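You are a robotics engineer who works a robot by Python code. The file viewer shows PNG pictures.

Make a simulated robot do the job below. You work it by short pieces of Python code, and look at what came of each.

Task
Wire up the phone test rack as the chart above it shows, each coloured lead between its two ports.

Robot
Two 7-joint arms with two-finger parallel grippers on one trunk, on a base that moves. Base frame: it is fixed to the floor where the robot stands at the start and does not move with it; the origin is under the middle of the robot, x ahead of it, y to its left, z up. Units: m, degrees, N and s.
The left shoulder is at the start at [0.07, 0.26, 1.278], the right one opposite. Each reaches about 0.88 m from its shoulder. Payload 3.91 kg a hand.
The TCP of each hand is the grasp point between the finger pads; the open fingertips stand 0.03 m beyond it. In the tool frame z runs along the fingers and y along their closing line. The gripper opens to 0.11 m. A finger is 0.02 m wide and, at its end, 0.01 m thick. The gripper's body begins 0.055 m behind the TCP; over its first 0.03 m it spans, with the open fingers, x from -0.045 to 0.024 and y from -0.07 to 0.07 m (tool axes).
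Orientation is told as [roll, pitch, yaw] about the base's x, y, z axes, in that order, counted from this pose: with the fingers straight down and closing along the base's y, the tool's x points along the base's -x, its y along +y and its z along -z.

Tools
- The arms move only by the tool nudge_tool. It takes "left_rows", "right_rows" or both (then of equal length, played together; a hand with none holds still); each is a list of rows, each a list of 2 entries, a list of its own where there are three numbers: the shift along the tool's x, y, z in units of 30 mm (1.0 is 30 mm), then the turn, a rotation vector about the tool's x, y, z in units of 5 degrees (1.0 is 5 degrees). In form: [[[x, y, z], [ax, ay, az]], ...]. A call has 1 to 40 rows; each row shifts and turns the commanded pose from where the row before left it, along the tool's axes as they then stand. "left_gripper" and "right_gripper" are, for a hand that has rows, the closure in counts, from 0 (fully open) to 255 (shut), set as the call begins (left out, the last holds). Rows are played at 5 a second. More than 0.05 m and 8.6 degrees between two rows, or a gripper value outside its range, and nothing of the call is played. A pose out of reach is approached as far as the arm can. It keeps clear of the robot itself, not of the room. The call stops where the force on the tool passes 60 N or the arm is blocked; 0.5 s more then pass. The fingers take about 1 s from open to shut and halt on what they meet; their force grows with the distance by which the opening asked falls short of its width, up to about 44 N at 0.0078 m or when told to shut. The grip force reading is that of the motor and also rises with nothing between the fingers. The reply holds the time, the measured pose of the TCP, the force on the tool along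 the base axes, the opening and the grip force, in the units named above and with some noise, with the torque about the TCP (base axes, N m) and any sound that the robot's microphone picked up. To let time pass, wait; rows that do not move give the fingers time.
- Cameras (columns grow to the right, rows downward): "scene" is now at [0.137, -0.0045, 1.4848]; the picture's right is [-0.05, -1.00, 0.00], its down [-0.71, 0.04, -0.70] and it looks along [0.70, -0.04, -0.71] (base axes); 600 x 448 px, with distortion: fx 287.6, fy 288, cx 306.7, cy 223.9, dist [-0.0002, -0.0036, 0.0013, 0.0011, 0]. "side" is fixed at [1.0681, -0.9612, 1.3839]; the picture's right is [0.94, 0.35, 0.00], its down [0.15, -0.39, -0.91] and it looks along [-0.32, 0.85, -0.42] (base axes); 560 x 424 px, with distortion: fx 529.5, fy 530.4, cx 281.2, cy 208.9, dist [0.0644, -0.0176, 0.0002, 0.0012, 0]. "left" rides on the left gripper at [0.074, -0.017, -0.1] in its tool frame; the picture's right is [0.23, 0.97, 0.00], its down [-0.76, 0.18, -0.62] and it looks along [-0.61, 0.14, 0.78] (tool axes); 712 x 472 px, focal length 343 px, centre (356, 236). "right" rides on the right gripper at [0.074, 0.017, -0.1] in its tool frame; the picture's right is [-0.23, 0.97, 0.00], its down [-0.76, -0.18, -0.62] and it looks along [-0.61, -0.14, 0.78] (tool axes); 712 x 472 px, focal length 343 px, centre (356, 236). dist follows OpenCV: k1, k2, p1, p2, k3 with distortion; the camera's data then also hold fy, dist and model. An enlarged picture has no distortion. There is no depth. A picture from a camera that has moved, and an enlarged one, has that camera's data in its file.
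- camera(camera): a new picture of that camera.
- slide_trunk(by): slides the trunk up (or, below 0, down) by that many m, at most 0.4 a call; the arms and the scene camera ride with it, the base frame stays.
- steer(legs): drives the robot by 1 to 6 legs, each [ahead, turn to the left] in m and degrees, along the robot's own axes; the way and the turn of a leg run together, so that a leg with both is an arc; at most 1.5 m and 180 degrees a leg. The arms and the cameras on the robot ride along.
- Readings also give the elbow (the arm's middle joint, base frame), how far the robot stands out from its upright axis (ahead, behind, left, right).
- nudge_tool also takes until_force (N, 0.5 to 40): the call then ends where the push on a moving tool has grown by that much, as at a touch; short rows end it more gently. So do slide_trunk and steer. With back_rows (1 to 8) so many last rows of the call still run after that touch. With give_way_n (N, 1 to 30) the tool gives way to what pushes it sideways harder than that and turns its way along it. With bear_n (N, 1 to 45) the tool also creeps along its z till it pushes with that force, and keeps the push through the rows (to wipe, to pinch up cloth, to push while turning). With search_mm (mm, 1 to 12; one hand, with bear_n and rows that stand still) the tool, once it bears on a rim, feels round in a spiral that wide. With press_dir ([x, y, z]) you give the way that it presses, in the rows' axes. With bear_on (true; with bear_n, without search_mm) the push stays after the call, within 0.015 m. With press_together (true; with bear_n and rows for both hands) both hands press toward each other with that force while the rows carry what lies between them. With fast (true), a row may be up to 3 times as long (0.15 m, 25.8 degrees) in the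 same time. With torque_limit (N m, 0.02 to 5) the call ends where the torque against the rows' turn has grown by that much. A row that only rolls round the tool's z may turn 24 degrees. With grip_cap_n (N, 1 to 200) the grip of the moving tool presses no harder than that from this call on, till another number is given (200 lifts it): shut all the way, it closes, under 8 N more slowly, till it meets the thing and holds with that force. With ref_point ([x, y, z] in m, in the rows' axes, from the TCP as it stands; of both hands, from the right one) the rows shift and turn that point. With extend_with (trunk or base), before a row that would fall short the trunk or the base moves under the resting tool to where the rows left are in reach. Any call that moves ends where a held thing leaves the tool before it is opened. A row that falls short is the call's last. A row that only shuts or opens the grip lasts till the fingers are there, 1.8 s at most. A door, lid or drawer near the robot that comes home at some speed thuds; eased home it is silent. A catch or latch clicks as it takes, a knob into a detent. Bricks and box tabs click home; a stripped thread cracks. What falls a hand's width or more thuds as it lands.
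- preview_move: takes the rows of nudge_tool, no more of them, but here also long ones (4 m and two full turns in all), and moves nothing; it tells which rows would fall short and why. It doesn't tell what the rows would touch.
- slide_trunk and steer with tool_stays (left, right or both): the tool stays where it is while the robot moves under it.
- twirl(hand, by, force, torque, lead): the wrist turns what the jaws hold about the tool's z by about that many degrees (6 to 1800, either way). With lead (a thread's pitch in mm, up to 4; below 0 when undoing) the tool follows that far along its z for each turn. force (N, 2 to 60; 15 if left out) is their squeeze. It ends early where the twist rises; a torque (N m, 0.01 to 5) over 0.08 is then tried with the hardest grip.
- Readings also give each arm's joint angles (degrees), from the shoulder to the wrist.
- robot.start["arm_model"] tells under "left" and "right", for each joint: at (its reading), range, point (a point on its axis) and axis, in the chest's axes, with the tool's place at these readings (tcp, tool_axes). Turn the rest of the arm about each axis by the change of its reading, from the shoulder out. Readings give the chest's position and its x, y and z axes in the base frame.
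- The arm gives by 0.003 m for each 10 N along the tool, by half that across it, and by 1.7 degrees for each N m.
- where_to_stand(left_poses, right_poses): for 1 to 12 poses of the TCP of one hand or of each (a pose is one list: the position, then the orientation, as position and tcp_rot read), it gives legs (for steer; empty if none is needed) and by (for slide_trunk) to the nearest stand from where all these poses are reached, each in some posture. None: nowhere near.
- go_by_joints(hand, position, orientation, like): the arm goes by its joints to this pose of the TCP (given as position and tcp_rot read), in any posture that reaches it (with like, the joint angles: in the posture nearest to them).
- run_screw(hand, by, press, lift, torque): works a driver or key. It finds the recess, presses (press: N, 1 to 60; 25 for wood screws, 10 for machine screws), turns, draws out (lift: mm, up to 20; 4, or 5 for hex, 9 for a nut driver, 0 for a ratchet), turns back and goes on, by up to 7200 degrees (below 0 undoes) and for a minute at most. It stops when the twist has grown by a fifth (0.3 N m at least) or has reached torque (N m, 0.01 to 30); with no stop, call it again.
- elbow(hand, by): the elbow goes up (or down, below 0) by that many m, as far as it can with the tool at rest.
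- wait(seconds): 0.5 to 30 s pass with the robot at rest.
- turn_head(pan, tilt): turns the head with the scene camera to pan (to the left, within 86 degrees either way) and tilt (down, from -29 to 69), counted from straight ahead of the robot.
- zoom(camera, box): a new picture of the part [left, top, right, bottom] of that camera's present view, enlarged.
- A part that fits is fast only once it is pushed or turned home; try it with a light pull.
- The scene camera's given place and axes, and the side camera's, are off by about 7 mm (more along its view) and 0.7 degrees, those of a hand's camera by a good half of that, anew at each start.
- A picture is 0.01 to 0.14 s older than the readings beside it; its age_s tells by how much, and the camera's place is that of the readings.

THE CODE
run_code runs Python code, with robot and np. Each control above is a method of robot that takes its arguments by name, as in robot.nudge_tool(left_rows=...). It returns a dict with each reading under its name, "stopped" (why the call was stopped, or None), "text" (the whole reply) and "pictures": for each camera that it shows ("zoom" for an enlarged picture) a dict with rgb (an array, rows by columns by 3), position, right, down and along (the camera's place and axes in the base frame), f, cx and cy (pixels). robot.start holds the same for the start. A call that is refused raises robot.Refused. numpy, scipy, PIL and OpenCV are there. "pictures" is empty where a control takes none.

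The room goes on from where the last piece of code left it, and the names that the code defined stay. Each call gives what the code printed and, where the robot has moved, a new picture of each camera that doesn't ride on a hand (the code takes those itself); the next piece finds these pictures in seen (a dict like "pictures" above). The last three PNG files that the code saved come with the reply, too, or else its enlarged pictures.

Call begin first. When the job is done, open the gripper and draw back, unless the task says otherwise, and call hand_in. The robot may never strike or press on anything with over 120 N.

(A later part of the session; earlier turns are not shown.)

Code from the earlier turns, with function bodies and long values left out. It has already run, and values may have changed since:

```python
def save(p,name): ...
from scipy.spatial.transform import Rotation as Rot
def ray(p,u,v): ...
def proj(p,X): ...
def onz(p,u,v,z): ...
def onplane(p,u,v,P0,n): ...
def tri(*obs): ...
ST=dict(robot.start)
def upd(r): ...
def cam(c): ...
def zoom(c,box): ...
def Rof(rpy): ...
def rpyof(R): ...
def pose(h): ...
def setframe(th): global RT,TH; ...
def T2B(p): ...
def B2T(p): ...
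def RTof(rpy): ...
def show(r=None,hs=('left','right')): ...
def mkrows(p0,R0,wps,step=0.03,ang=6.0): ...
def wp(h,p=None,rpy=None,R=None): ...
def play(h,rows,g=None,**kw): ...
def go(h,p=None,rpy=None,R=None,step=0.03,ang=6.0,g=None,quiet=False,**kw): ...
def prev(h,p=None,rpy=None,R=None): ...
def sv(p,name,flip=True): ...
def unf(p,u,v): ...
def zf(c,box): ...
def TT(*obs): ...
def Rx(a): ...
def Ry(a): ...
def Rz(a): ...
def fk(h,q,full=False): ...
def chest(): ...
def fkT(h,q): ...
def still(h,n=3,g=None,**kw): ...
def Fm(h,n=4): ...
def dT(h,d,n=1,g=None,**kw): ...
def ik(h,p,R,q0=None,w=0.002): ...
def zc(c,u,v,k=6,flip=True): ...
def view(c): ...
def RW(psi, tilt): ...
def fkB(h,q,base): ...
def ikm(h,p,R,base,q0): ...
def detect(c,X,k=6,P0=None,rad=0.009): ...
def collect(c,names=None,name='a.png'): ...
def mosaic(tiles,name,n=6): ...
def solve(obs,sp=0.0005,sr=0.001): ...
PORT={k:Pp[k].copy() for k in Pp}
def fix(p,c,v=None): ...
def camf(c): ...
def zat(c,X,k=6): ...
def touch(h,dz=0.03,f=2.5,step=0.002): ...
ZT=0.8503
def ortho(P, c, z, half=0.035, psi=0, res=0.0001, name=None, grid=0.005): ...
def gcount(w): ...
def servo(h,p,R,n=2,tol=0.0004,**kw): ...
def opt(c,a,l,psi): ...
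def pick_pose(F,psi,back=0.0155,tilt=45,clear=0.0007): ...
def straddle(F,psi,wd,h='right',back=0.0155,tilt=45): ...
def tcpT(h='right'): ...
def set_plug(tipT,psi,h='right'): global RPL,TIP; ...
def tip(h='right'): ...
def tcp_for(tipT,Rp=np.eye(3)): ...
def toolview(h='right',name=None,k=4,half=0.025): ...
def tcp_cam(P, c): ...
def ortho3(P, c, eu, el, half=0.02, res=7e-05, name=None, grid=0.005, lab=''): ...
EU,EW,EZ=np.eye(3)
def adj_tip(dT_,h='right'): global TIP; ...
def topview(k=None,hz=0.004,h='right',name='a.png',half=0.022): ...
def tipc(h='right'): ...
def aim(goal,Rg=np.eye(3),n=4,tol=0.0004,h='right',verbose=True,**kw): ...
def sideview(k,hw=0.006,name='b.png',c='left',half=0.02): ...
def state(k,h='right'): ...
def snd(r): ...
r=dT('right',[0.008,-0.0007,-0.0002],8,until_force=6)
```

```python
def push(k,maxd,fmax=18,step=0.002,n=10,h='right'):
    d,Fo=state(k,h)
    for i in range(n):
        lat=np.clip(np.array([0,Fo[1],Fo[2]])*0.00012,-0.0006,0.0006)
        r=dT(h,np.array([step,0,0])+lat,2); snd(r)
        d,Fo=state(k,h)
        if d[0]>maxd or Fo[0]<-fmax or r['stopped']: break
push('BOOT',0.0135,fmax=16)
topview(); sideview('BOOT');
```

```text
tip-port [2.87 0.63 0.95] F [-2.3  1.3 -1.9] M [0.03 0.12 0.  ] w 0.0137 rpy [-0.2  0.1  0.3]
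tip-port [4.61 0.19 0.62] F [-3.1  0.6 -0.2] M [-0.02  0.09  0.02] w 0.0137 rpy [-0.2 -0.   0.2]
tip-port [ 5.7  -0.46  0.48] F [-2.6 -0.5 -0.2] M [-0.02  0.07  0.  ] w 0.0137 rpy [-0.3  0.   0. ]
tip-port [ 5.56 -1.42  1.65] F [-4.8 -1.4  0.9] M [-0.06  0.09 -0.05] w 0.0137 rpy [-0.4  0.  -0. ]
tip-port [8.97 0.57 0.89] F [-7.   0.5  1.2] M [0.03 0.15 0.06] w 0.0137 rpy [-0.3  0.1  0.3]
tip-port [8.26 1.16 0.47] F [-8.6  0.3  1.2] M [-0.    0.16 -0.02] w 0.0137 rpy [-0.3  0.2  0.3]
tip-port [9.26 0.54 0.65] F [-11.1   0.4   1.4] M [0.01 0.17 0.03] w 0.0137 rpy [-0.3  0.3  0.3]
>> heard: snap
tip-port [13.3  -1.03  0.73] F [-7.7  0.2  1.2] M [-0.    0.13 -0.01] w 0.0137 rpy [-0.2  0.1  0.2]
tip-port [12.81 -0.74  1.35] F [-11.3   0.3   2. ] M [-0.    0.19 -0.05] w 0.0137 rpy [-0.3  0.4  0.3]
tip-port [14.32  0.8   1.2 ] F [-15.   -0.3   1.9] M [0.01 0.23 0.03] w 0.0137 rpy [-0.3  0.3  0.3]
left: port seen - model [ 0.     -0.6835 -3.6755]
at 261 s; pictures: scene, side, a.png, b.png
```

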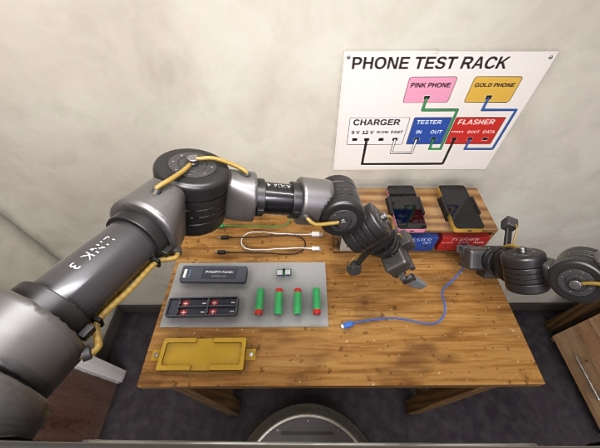

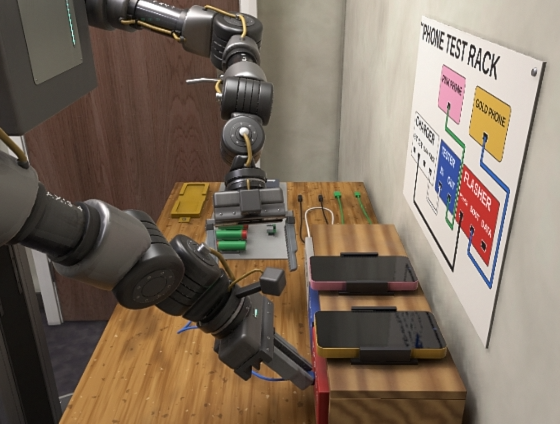

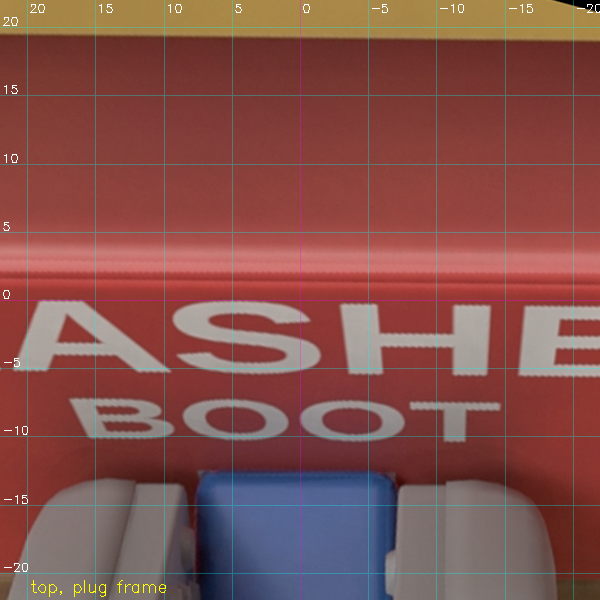

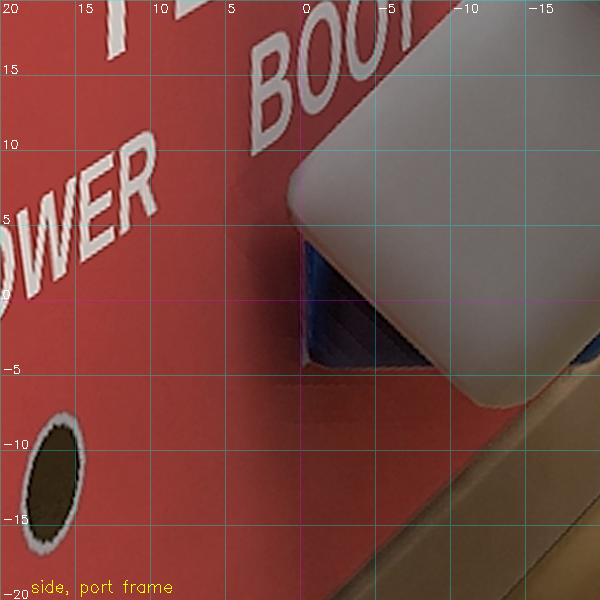

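```python
def unload(k,target=0.0,h='right',n=10):
    for i in range(n):
        Fo,M=Fm(h,3); e=Fo-np.array([target,0,0])
        if abs(e[0])<1.0 and np.abs(e[1:]).max()<1.2: break
        r=dT(h,np.clip(e*np.array([0.0003,0.00015,0.00015]),-0.003,0.003),2); snd(r)
    state(k,h)
unload('BOOT',2.5); sideview('BOOT',name='a.png')
unload('BOOT',-0.5)
r=still('right',4,g=gcount(0.024)); snd(r); show(r,['right'])
r=play('right',[[[0,0,-0.25],[0,0,0]]]*6); snd(r); show(r,['right'])
sv(zat('left',PORT['BOOT']-[0.012,0,0],5),'b.png'); sv(zat('right',PORT['BOOT']-[0.012,0,0],4),'c.png',False)
```

```text
tip-port [12.91 -0.12 -0.8 ] F [2.4 0.6 0.9] M [ 0.07 -0.11  0.02] w 0.0137 rpy [-0.2 -0.2  0.2]
left: port seen - model [ 0.      2.5731 -3.6774]
tip-port [13.94  0.11  1.22] F [-0.6  0.9  0.4] M [0.02 0.05 0.06] w 0.0137 rpy [-0.2 -0.3  0.2]
right T [ 0.6773 -0.7289  0.9071] rpyT [   0.2   45.2 -179.6] F_T [ 0.2 -1.1 -0.2] w 0.0248 gf 0.1 q [72.3, 64.2, -119.4, 108.0, -0.1, -40.4, -78.3] elb [ 0.386 -0.902  1.249]
base T [ 0.1437 -0.3109] -0.4 chest z 1.3188 t 276.6
right T [ 0.6431 -0.7283  0.939 ] rpyT [   0.2   45.3 -179.6] F_T [-0.5 -0.1 -0.1] w 0.0248 gf 0.0 q [74.2, 69.8, -119.5, 116.7, -1.1, -43.9, -80.1] elb [ 0.357 -0.918  1.268]
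base T [ 0.1437 -0.3109] -0.4 chest z 1.3239 t 278.2
at 278 s; pictures: scene, side, a.png, b.png, c.png
```

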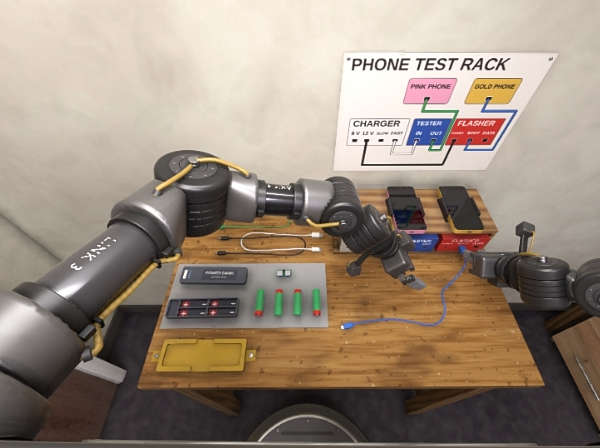

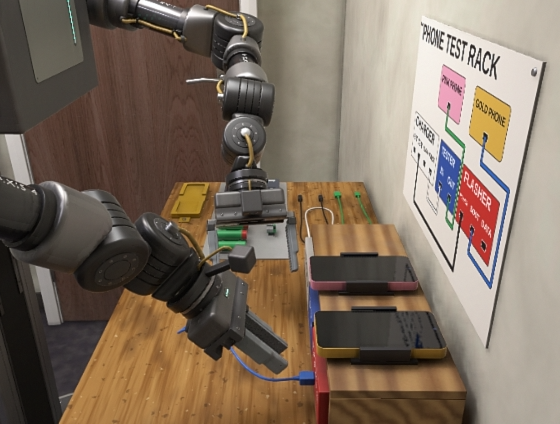

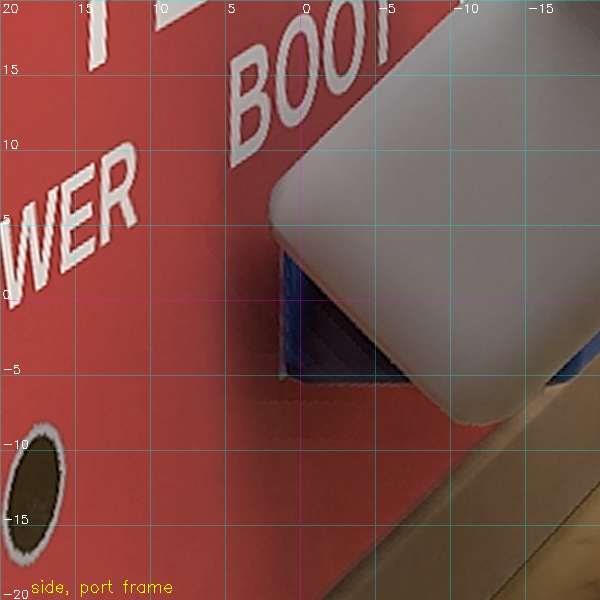

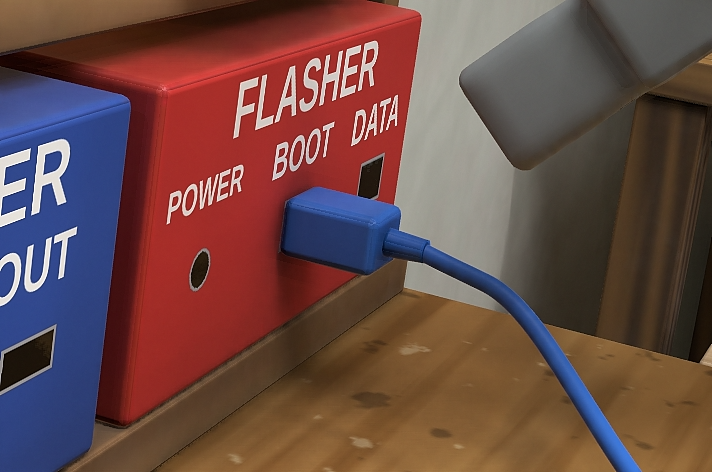

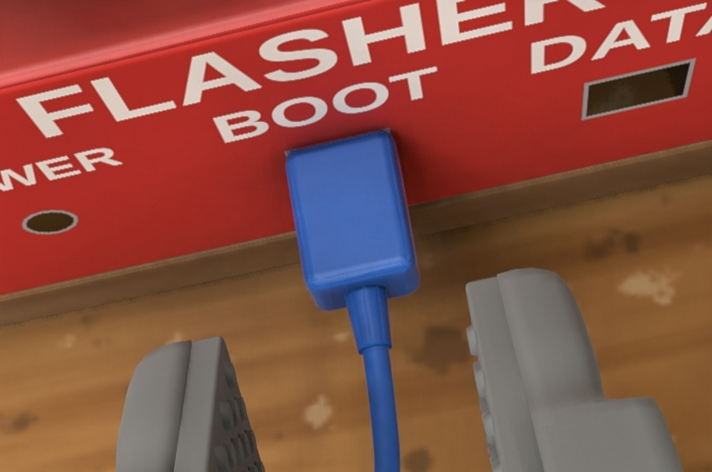

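```python
r=go('right',[0.58,-0.75,1.05],R=RW(10,40))
r=go('left',[0.60,-0.40,1.05],[0,-15,-80])
r=go('left',[0.66,-0.24,1.02],[0,0,-120])
r=go('left',[0.70,-0.22,1.0],R=RW(0,25)); still('left',2)
P=camf('left'); sv(P,'a.png',False); LW=P
ortho(P,[0.76,-0.22],0.854,half=0.18,res=0.0004,grid=0.02,name='b.png');
```

```text
right T [ 0.5806 -0.7495  1.0509] rpyT [  -0.3   40.1 -170.5] F_T [ 0.2  0.7 -0.2] w 0.0248 gf 0.1 q [91.6, 88.3, -109.4, 132.3, -37.6, -29.5, -71.9] elb [ 0.252 -0.947  1.316]
base T [ 0.1437 -0.3109] -0.4 chest z 1.3239 t 279.9
left T [ 0.5975 -0.4011  1.0502] rpyT [  0.  -14.8 -79.8] F_T [-0.   0.2 -0.3] w 0.1103 gf 0.0 q [96.8, -2.8, -101.1, 97.1, -64.0, 0.0, 111.2] elb [ 0.592 -0.103  1.356]
base T [ 0.1437 -0.3109] -0.4 chest z 1.317 t 281.6
left T [ 0.6611 -0.2397  1.0203] rpyT [   0.3   -0.2 -120.1] F_T [-0.6  0.2  0.3] w 0.1103 gf 0.0 q [100.4, 7.9, -115.5, 94.7, -64.9, 8.2, 56.7] elb [ 0.593 -0.03   1.377]
base T [ 0.1437 -0.3109] -0.4 chest z 1.3243 t 283.7
left T [ 0.6995 -0.2185  1.0004] rpyT [ -0.3  25.  180. ] F_T [-0.4 -0.   0. ] w 0.1103 gf 0.1 q [102.8, 6.7, -126.9, 104.7, -55.7, -20.9, 6.1] elb [ 0.59  -0.036  1.388]
base T [ 0.1437 -0.3109] -0.4 chest z 1.3216 t 286.4
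at 287 s; pictures: scene, side, a.png, b.png
```

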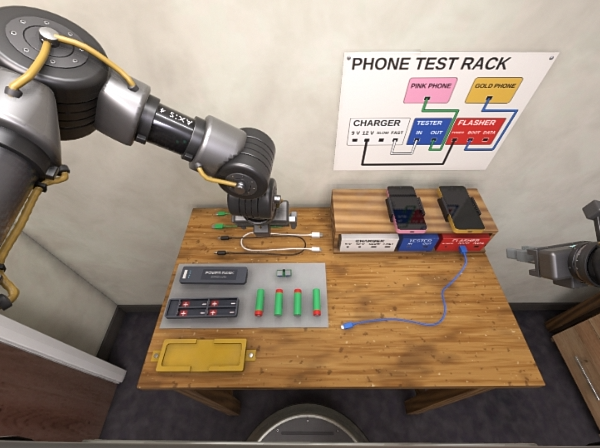

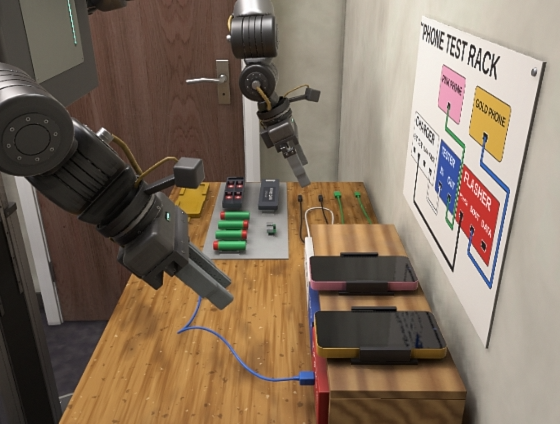

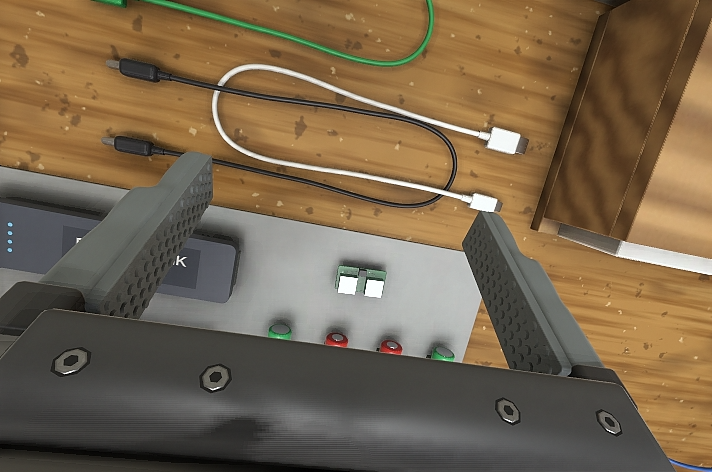

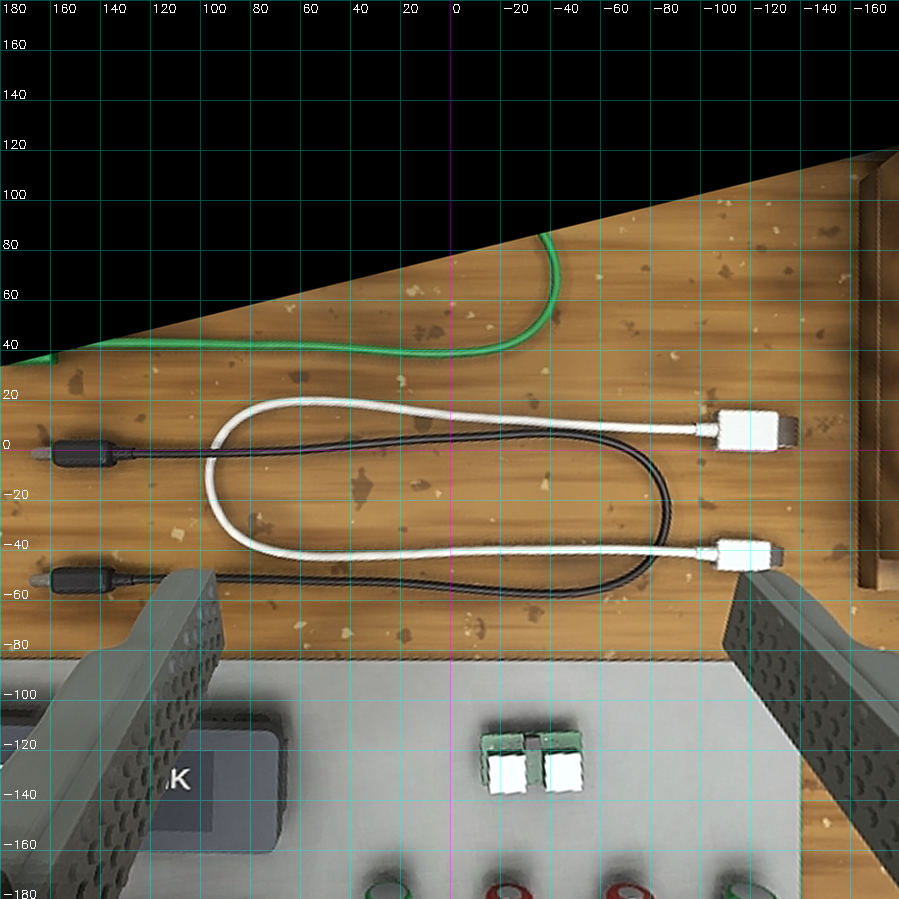

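```python
T=[]
for c in ([0.759,-0.124],[0.719,-0.30],[0.759,-0.07],[0.708,-0.07],[0.768,-0.342],[0.718,-0.338]):
    Z=zat('left',[*c,0.855],6); T.append(ortho3(Z,[*c,0.856],EU,EW,half=0.022,res=0.0001))
mosaic(T,'a.png',3)
```

```text
at 287 s; pictures: a.png
```

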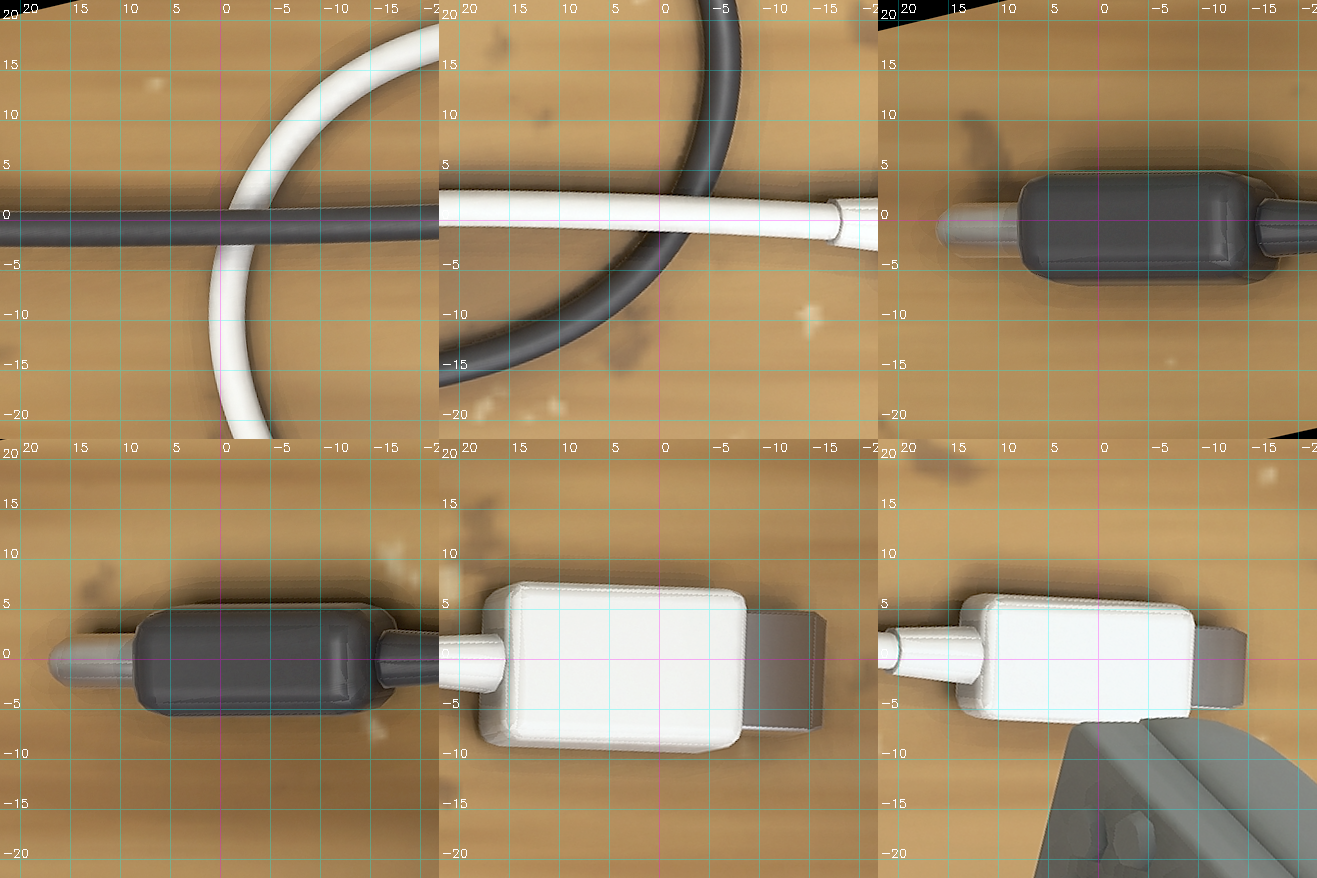

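```python
r=go('left',[0.58,-0.08,1.15],[0,0,-120])
r=go('left',[0.56,-0.02,1.20],[0,0,-90])
for hd in (20,30):
  for cz in (1.25,1.32):
    print(hd,cz,ikm('right',np.array([0.708,-0.091,0.879]),RW(90,45),(0.144,-0.311,cz,hd),np.array([70,30,-110,80,-20,-20,-100.])))
print(ikm('right',np.array([0.72,-0.2,1.42]),RW(70,45),(0.144,-0.311,1.42,25),np.array([110,30,-110,80,-20,-20,-100.])))
r=go('right',[0.58,-0.62,1.10],R=RW(45,40))
r=upd(robot.steer(legs=[[0,25]])); show(r)
```

```text
left T [ 0.5808 -0.0797  1.1487] rpyT [   0.     0.  -120.2] F_T [-0.6  0.1 -0.8] w 0.1103 gf 0.2 q [122.7, 34.3, -116.2, 126.7, -68.8, 17.4, 59.8] elb [0.502 0.134 1.485]
base T [ 0.1437 -0.3109] -0.4 chest z 1.3189 t 289.6
left T [ 0.5597 -0.0213  1.2009] rpyT [  0.   -0.2 -89.7] F_T [ 0.1 -0.5 -0.4] w 0.1103 gf 0.0 q [134.6, 43.2, -120.6, 129.8, -71.3, 25.1, 83.0] elb [0.443 0.188 1.515]
base T [ 0.1437 -0.3109] -0.4 chest z 1.32 t 291.3
20 1.25 (array([  71.,   19.,  -93.,   79.,  -33.,   -4., -109.]), np.float64(0.0), 42, array([ 0.66, -0.5 ,  1.13]))
20 1.32 (array([  63.,   16.,  -93.,   69.,  -29.,   -1., -117.]), np.float64(0.0), 39, array([ 0.64, -0.49,  1.15]))
30 1.25 (array([  69.,   34.,  -93.,   92.,  -30.,  -10., -105.]), np.float64(0.0), 52, array([ 0.69, -0.51,  1.13]))
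30 1.32 (array([  62.,   30.,  -94.,   82.,  -24.,   -7., -113.]), np.float64(0.0), 53, array([ 0.68, -0.49,  1.16]))
(array([ 127.,   40., -105.,  113.,  -48.,    5.,  -53.]), np.float64(0.0), 31, array([ 0.64, -0.61,  1.6 ]))
right T [ 0.5801 -0.6212  1.0992] rpyT [  -0.1   39.7 -135. ] F_T [0.5 1.2 0.2] w 0.0248 gf 0.1 q [96.9, 76.3, -104.2, 136.0, -44.2, -11.8, -82.2] elb [ 0.327 -0.934  1.335]
base T [ 0.1437 -0.3109] -0.4 chest z 1.3261 t 293.2
left T [0.4002 0.1263 1.2019] rpyT [  0.    0.  -64.9] F_T [ 0.9 -0.2  0.4] w 0.1103 gf 0.0 q [133.6, 43.2, -120.8, 130.1, -70.9, 24.0, 83.1] elb [0.206 0.268 1.518]
right T [ 0.6705 -0.4072  1.0998] rpyT [  -0.2   39.7 -110. ] F_T [-0.2 -0.  -0.9] w 0.0248 gf 0.1 q [96.8, 76.3, -104.1, 136.0, -44.3, -11.8, -82.1] elb [ 0.571 -0.801  1.332]
base T [ 0.147 -0.309] 24.4 chest z 1.3272 t 295.0
at 295 s; pictures: scene, side
```

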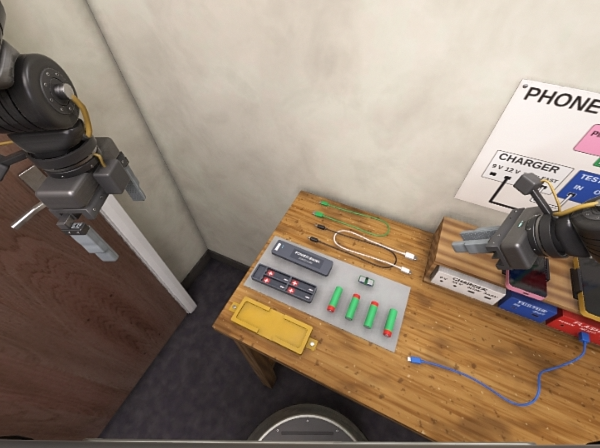

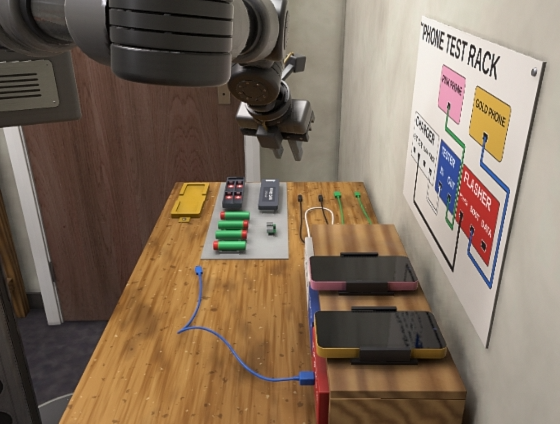

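```python
r=go('right',[0.708,-0.16,1.02],R=RW(90,45),step=0.02,g=gcount(0.04))
r=go('right',[0.708,-0.10,0.925],R=RW(90,45),step=0.015,until_force=5); still('right',2)
c=[0.708,-0.061]
Z=zat('right',[*c,0.858],4); ortho(Z,c,0.860,psi=90,name='a.png',half=0.03); sv(cam('right'),'b.png',False)
```

```text
right T [ 0.7096 -0.161   1.0199] rpyT [ -0.1  44.8 -90.1] F_T [ 0.8 -0.5  0.6] w 0.0397 gf 0.0 q [83.5, 36.9, -103.4, 101.9, -29.0, -5.3, -96.9] elb [ 0.692 -0.571  1.28 ]
base T [ 0.147 -0.309] 24.4 chest z 1.3207 t 298.5
right T [ 0.7064 -0.1004  0.9252] rpyT [ -0.2  44.8 -90.2] F_T [-0.3  0.2 -0.4] w 0.0397 gf 0.1 q [73.2, 25.1, -104.8, 84.9, -22.1, -4.9, -103.8] elb [ 0.68  -0.501  1.211]
base T [ 0.147 -0.309] 24.4 chest z 1.3207 t 303.3
at 304 s; pictures: scene, side, a.png, b.png
```

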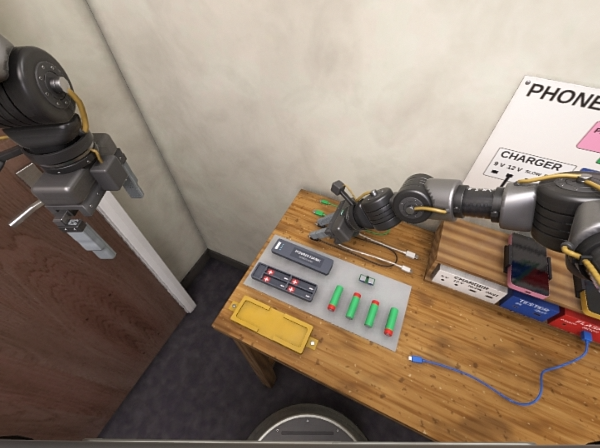

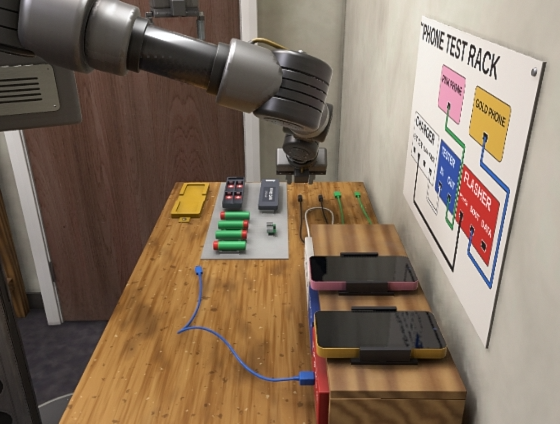

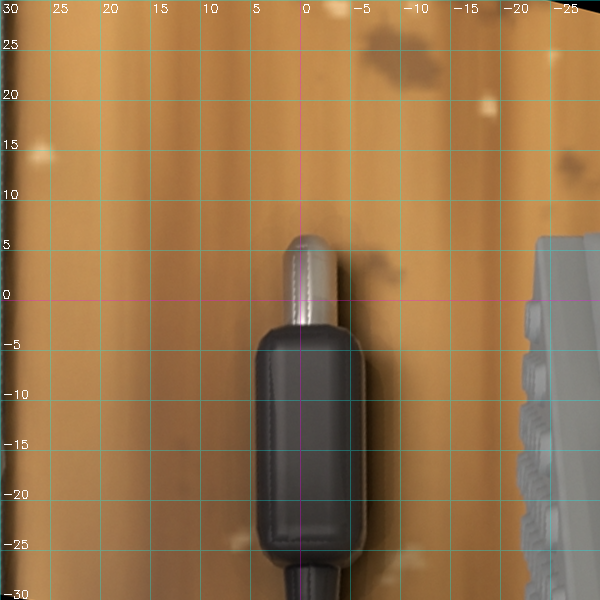

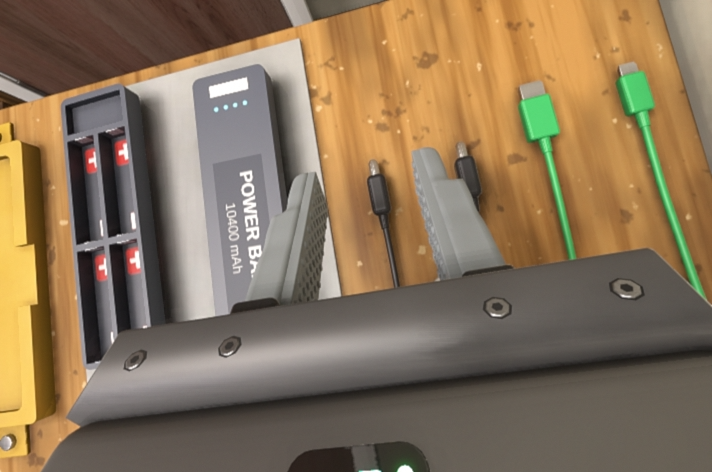

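```python
def settle(h='right',zgoal=0.8790):
    for i in range(8):
        Fo,M=Fm(h,3); z=pose(h)[0][2]
        if Fo[2]>0.8 or z<zgoal: break
        r=dT(h,[0,0,-min(0.0012,max(0.0006,z-zgoal-0.0003))])
    print('settled',B2T(pose(h)[0]),Fo.round(2))
def plugview(F,psi,z,name='a.png',h='right'):
    Z=zat(h,[*F,z],4); ortho(Z,F,z,psi=psi,name=name,half=0.03)
F=opt(c,-2.0,-0.7,90); psi=90
p,R=straddle(F,psi,0.024,back=0.0165); settle(); plugview(F,psi,0.861)
```

```text
right T [ 0.7089 -0.0925  0.8784] rpyT [  0.   44.7 -90.3] F_T [ 0.6  0.5 -0.3] w 0.0245 gf 0.0 q [68.7, 21.7, -105.8, 76.7, -18.7, -2.2, -107.6] elb [ 0.668 -0.482  1.182]
base T [ 0.147 -0.309] 24.4 chest z 1.3198 t 309.1
aim [ 0.7087 -0.0936  0.8793]
settled [ 0.7087 -0.0924  0.8785] [-0.07  0.15 -0.16]
at 310 s; pictures: scene, side, a.png
```

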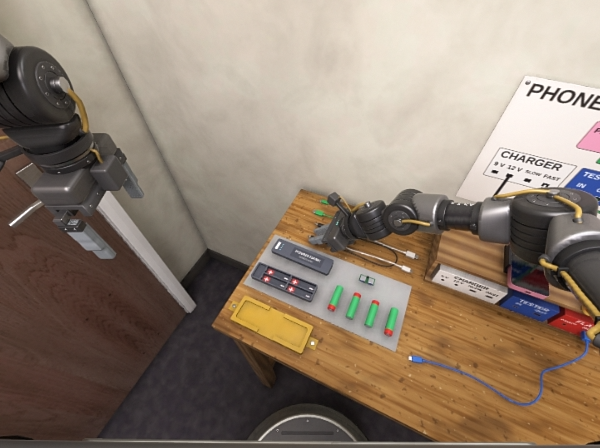

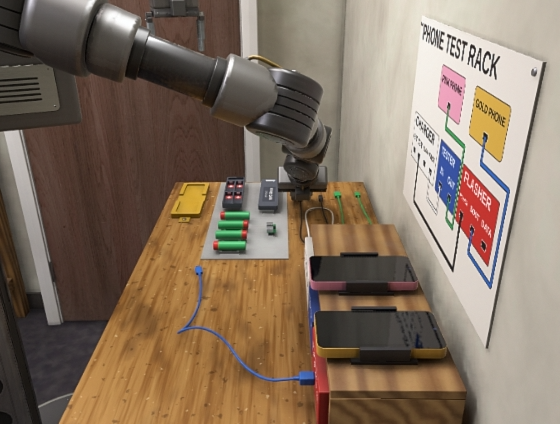

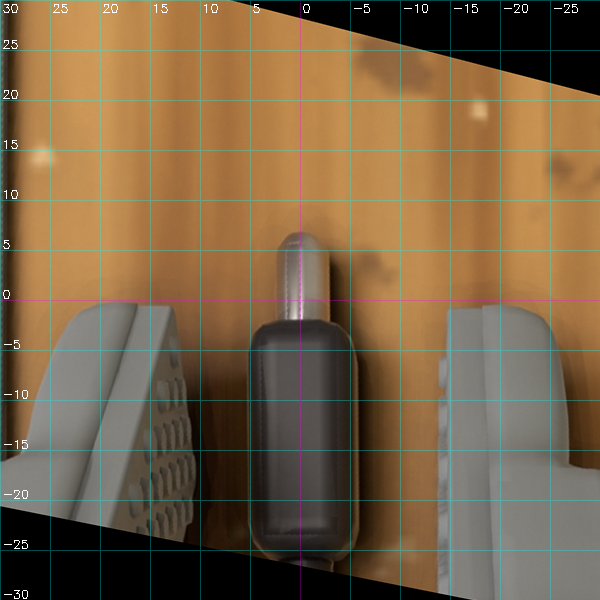

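```python
dT('right',[0,-0.0015,0]); still('right',2)
r=still('right',5,g=255); show(r,['right']); print(Fm('right'))
def set_plug2(fwd,zax,psi=None,h='right'):
    # tip lies fwd m ahead of the finger's low corner, on the hand's mid-plane, at height zax
    global TIP,RPL
    p,R=tcp_cam(cam(h),h)
    ax=R@np.array([0.7071,0,0.7071]); ps=np.degrees(np.arctan2(ax[1],ax[0])) if psi is None else psi
    corner=p+R@np.array([-0.01,0,0.03]); t=corner+fwd*Rz(ps)[:,0]; t[2]=zax
    TIP=R.T@(t-p); TIP[1]=0.0015; RPL=R.T@Rz(ps); print('TIP',TIP*1000,'corner z',corner[2],'psi',ps)
set_plug2(0.0265,ZT+0.0055)
topview(hz=0.0,name='a.png')
p,R=tcpT(); r=go('right',p+[0.01,-0.02,0.12],R=R,step=0.01)
```

```text
right T [ 0.7094 -0.0932  0.8791] rpyT [ -0.1  44.7 -90.1] F_T [0.1 0.1 1.5] w 0.0095 gf 44.5 q [68.7, 21.8, -105.8, 76.9, -18.6, -2.2, -107.6] elb [ 0.671 -0.481  1.18 ]
base T [ 0.147 -0.309] 24.4 chest z 1.3198 t 312.4
(array([0.0337, 0.2329, 0.38  ]), array([-0.0468,  0.0175, -0.02  ]))
TIP [11.6497  1.5    45.8062] corner z 0.8517633642095611 psi 89.79023844496409
right T [ 0.7196 -0.1137  0.9992] rpyT [ -0.2  44.8 -90.2] F_T [-0.8 -0.1 -1. ] w 0.0095 gf 43.7 q [81.1, 29.3, -102.8, 92.0, -28.3, -3.7, -98.1] elb [ 0.695 -0.526  1.262]
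base T [ 0.147 -0.309] 24.4 chest z 1.3194 t 316.4
at 316 s; pictures: scene, side, a.png
```

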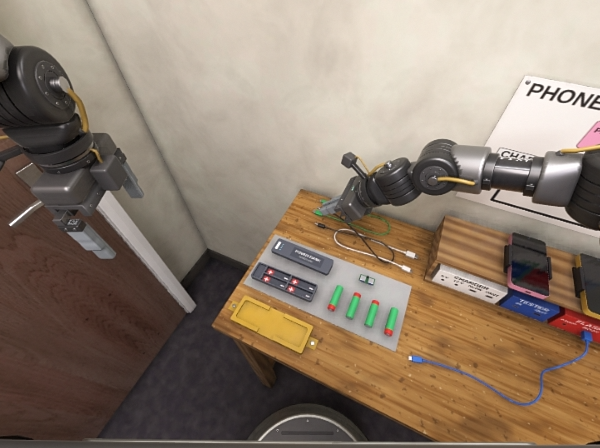

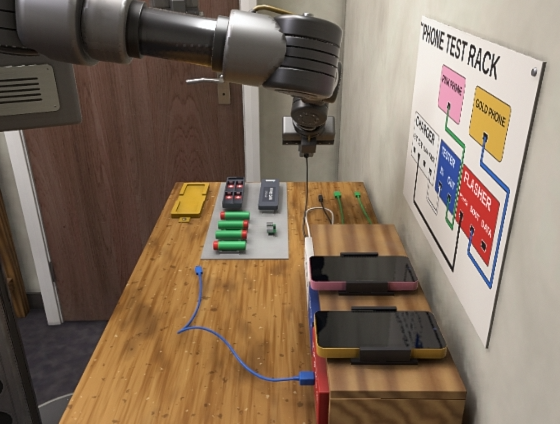

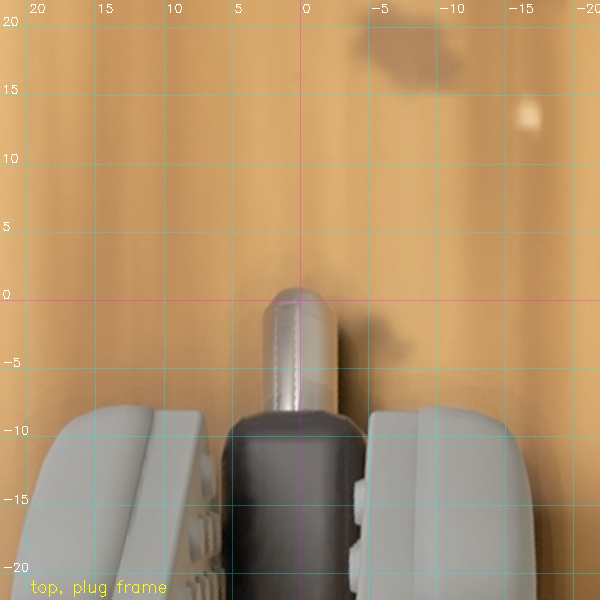

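```python
TIP=TIP+0.0009*RPL[:,0]
r=go('right',[0.725,-0.15,1.15],R=RW(90,45),step=0.01)
save(zoom('scene',[280,170,460,305]),'a.png')
r=go('right',[0.725,-0.17,1.25],R=RW(90,45),step=0.01)
save(zoom('scene',[280,170,460,305]),'b.png')
```

```text
right T [ 0.726  -0.1502  1.1502] rpyT [  0.   44.8 -89.8] F_T [-0.4  0.3 -0.1] w 0.0095 gf 44.3 q [97.3, 36.6, -97.7, 102.8, -40.6, 3.6, -86.4] elb [ 0.692 -0.57   1.354]
base T [ 0.147 -0.309] 24.4 chest z 1.3187 t 320.1
right T [ 0.7231 -0.1697  1.2503] rpyT [  0.1  44.8 -90. ] F_T [-0.4  0.6 -0.7] w 0.0095 gf 44.2 q [107.9, 39.0, -93.9, 104.4, -47.8, 11.5, -80.0] elb [ 0.678 -0.589  1.416]
base T [ 0.147 -0.309] 24.4 chest z 1.3203 t 322.7
at 323 s; pictures: scene, side, a.png, b.png
```

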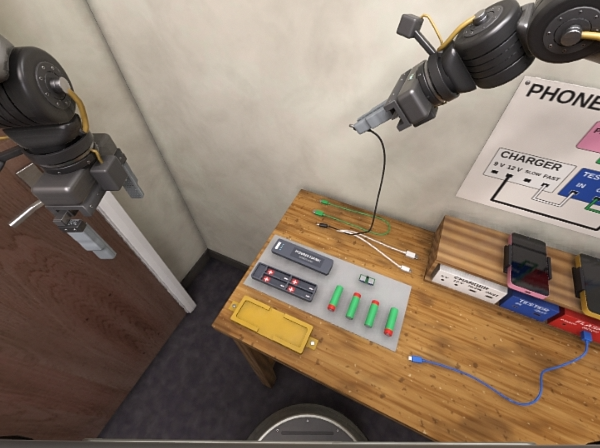

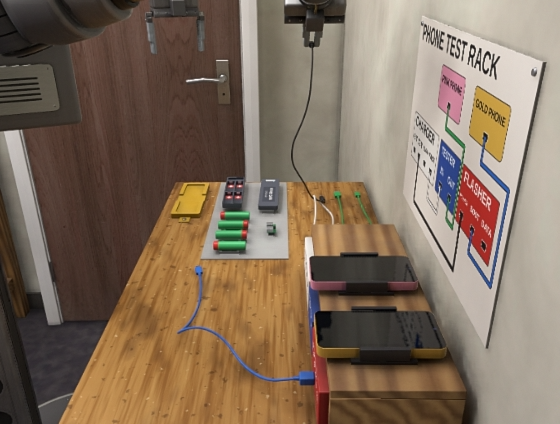

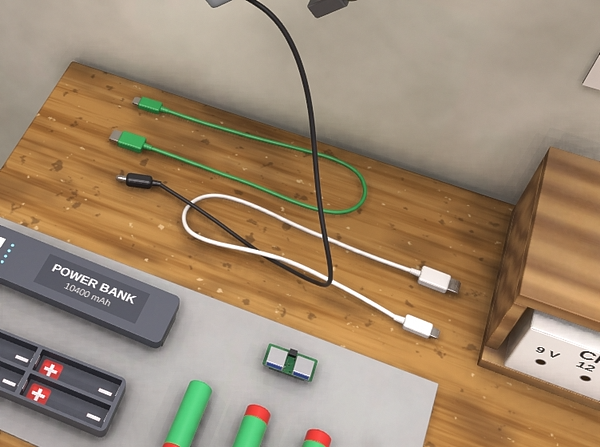

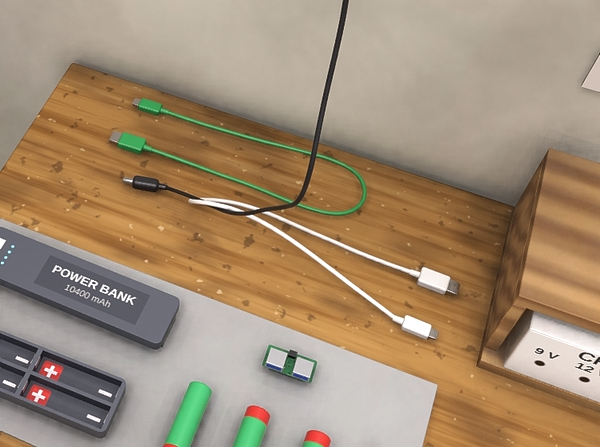

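```python
r=go('right',[0.725,-0.17,1.30],R=RW(90,45),step=0.005)
save(zoom('scene',[280,170,460,305]),'a.png')
r=go('right',[0.725,-0.16,1.34],R=RW(90,45),step=0.005)
save(zoom('scene',[280,170,460,305]),'b.png'); save(zoom('side',[250,130,390,236]),'c.png')
```

```text
right T [ 0.7256 -0.1711  1.2999] rpyT [ -0.3  45.4 -90.3] F_T [ 0.1 -0.1  1.1] w 0.0095 gf 43.8 q [112.2, 38.3, -91.7, 101.6, -51.0, 16.4, -78.4] elb [ 0.67  -0.587  1.437]
base T [ 0.147 -0.309] 24.4 chest z 1.3203 t 325.2
right T [ 0.7251 -0.1603  1.3386] rpyT [  0.   44.8 -90.1] F_T [-0.3  0.2  0.3] w 0.0095 gf 43.8 q [116.1, 35.2, -90.6, 97.0, -54.2, 20.3, -77.7] elb [ 0.665 -0.572  1.464]
base T [ 0.147 -0.309] 24.4 chest z 1.3203 t 327.6
at 328 s; pictures: scene, side, a.png, b.png, c.png
```

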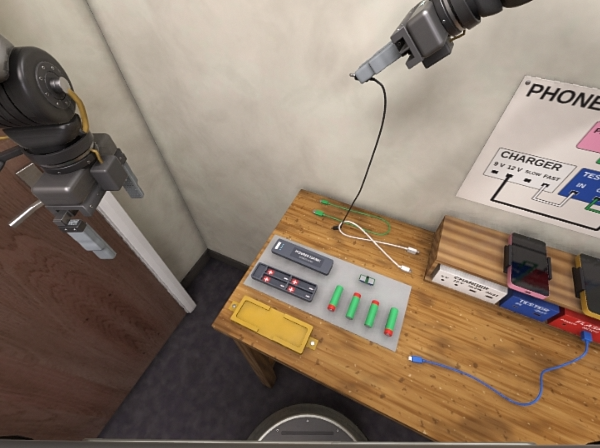

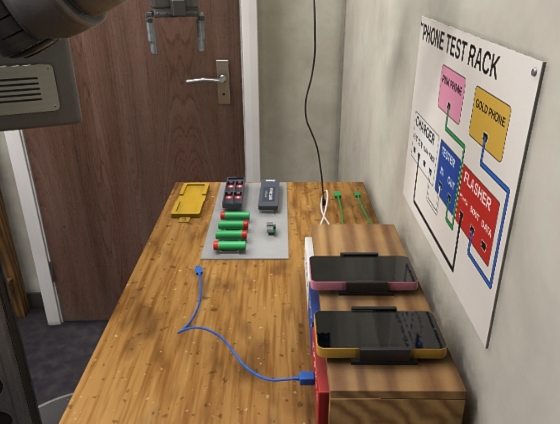

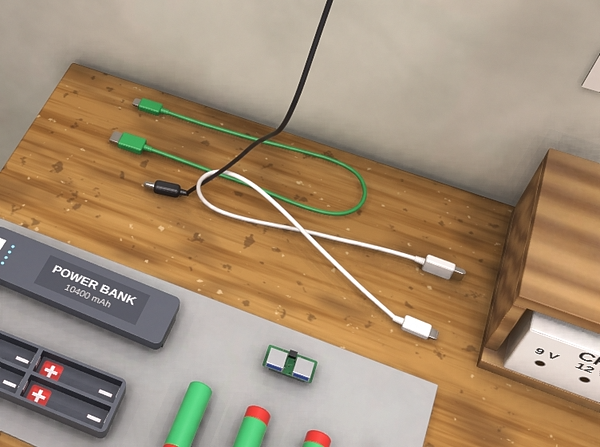

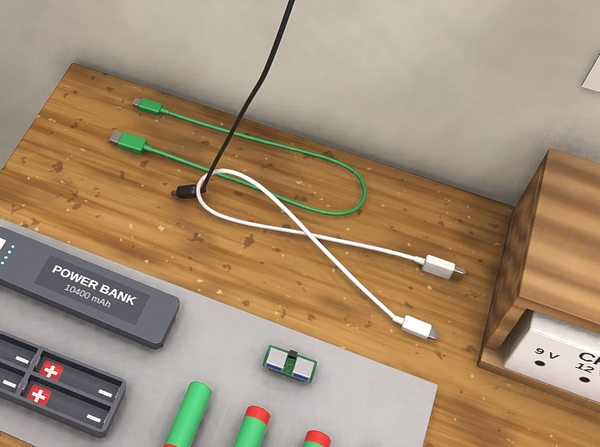

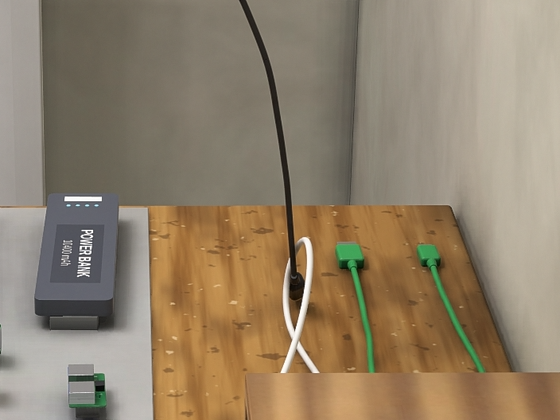

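```python
r=go('right',[0.725,-0.19,1.39],R=RW(90,45),step=0.005)
save(zoom('side',[250,100,390,236]),'a.png')
r=upd(robot.slide_trunk(by=0.07)); show(r,['right'])
save(zoom('scene',[280,170,460,305]),'b.png'); save(zoom('side',[250,100,390,236]),'c.png')
```

```text
right T [ 0.7241 -0.1896  1.3912] rpyT [ -0.   44.9 -89.6] F_T [-0.3  0.1  0.7] w 0.0095 gf 44.0 q [122.5, 37.4, -90.8, 94.8, -57.2, 27.5, -78.6] elb [ 0.644 -0.594  1.491]
base T [ 0.147 -0.309] 24.4 chest z 1.3198 t 330.7
right T [ 0.7246 -0.1897  1.4604] rpyT [ -0.1  44.9 -89.6] F_T [ 0.1 -0.8  0. ] w 0.0095 gf 43.6 q [122.2, 37.5, -90.8, 95.0, -57.1, 27.3, -78.6] elb [ 0.647 -0.593  1.562]
base T [ 0.147 -0.309] 24.4 chest z 1.3918 t 332.5
at 333 s; pictures: scene, side, a.png, b.png, c.png
```

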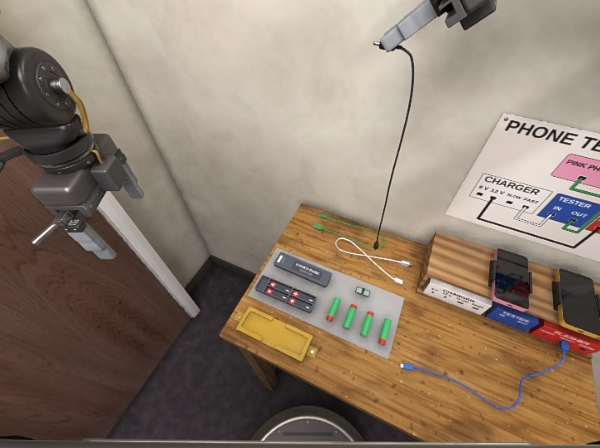

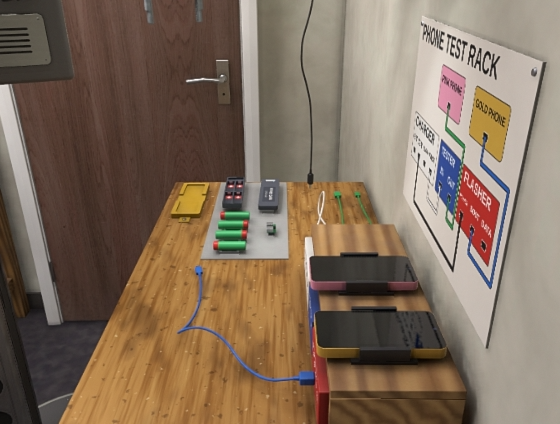

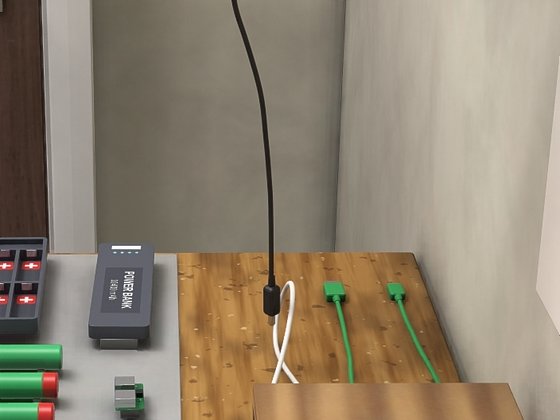

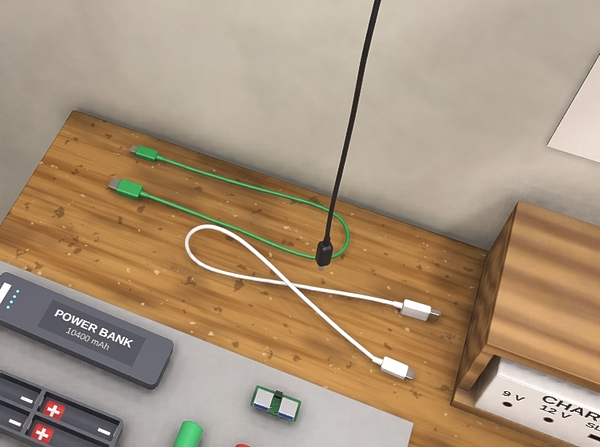

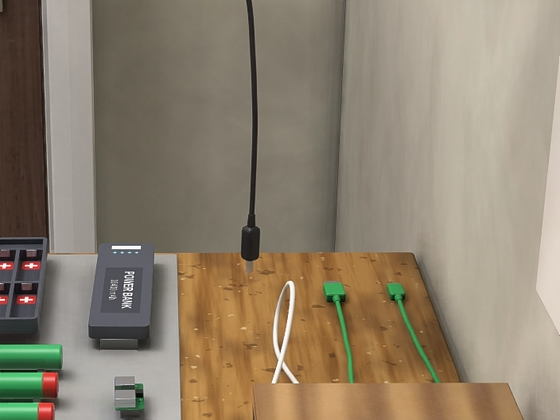

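```python
r=go('right',[0.64,-0.25,1.46],R=RW(80,45),step=0.008)
r=upd(robot.steer(legs=[[0,-24.6]])); show(r)
r=upd(robot.wait(seconds=1.5))
r=upd(robot.slide_trunk(by=-0.075)); show(r,['right'])
```

```text
right T [ 0.6394 -0.2508  1.4603] rpyT [  0.4  45.3 -99.7] F_T [-0.4 -0.6 -1. ] w 0.0095 gf 44.1 q [126.9, 47.2, -83.4, 122.1, -61.2, 17.4, -52.4] elb [ 0.625 -0.662  1.562]
base T [ 0.147 -0.309] 24.4 chest z 1.3911 t 338.4
left T [ 0.5574 -0.0161  1.2718] rpyT [  0.    0.  -89.1] F_T [ 0.5 -0.4 -0.4] w 0.1103 gf 0.1 q [134.3, 43.1, -120.5, 129.9, -71.3, 24.9, 83.1] elb [0.436 0.188 1.584]
right T [ 0.6202 -0.4598  1.459 ] rpyT [   0.2   45.3 -124.4] F_T [ 0.1 -0.3  0.4] w 0.0095 gf 44.0 q [127.0, 47.1, -83.4, 122.3, -61.4, 17.1, -51.9] elb [ 0.44  -0.826  1.565]
base T [ 0.1441 -0.3093] 0.2 chest z 1.3914 t 340.6
right T [ 0.621  -0.4594  1.3855] rpyT [   0.3   45.2 -124.4] F_T [-0.1  0.1  0.9] w 0.0095 gf 43.9 q [127.1, 47.0, -83.4, 122.2, -61.4, 17.2, -51.8] elb [ 0.44  -0.826  1.488]
base T [ 0.1441 -0.3093] 0.2 chest z 1.3149 t 343.8
at 344 s; pictures: scene, side
```

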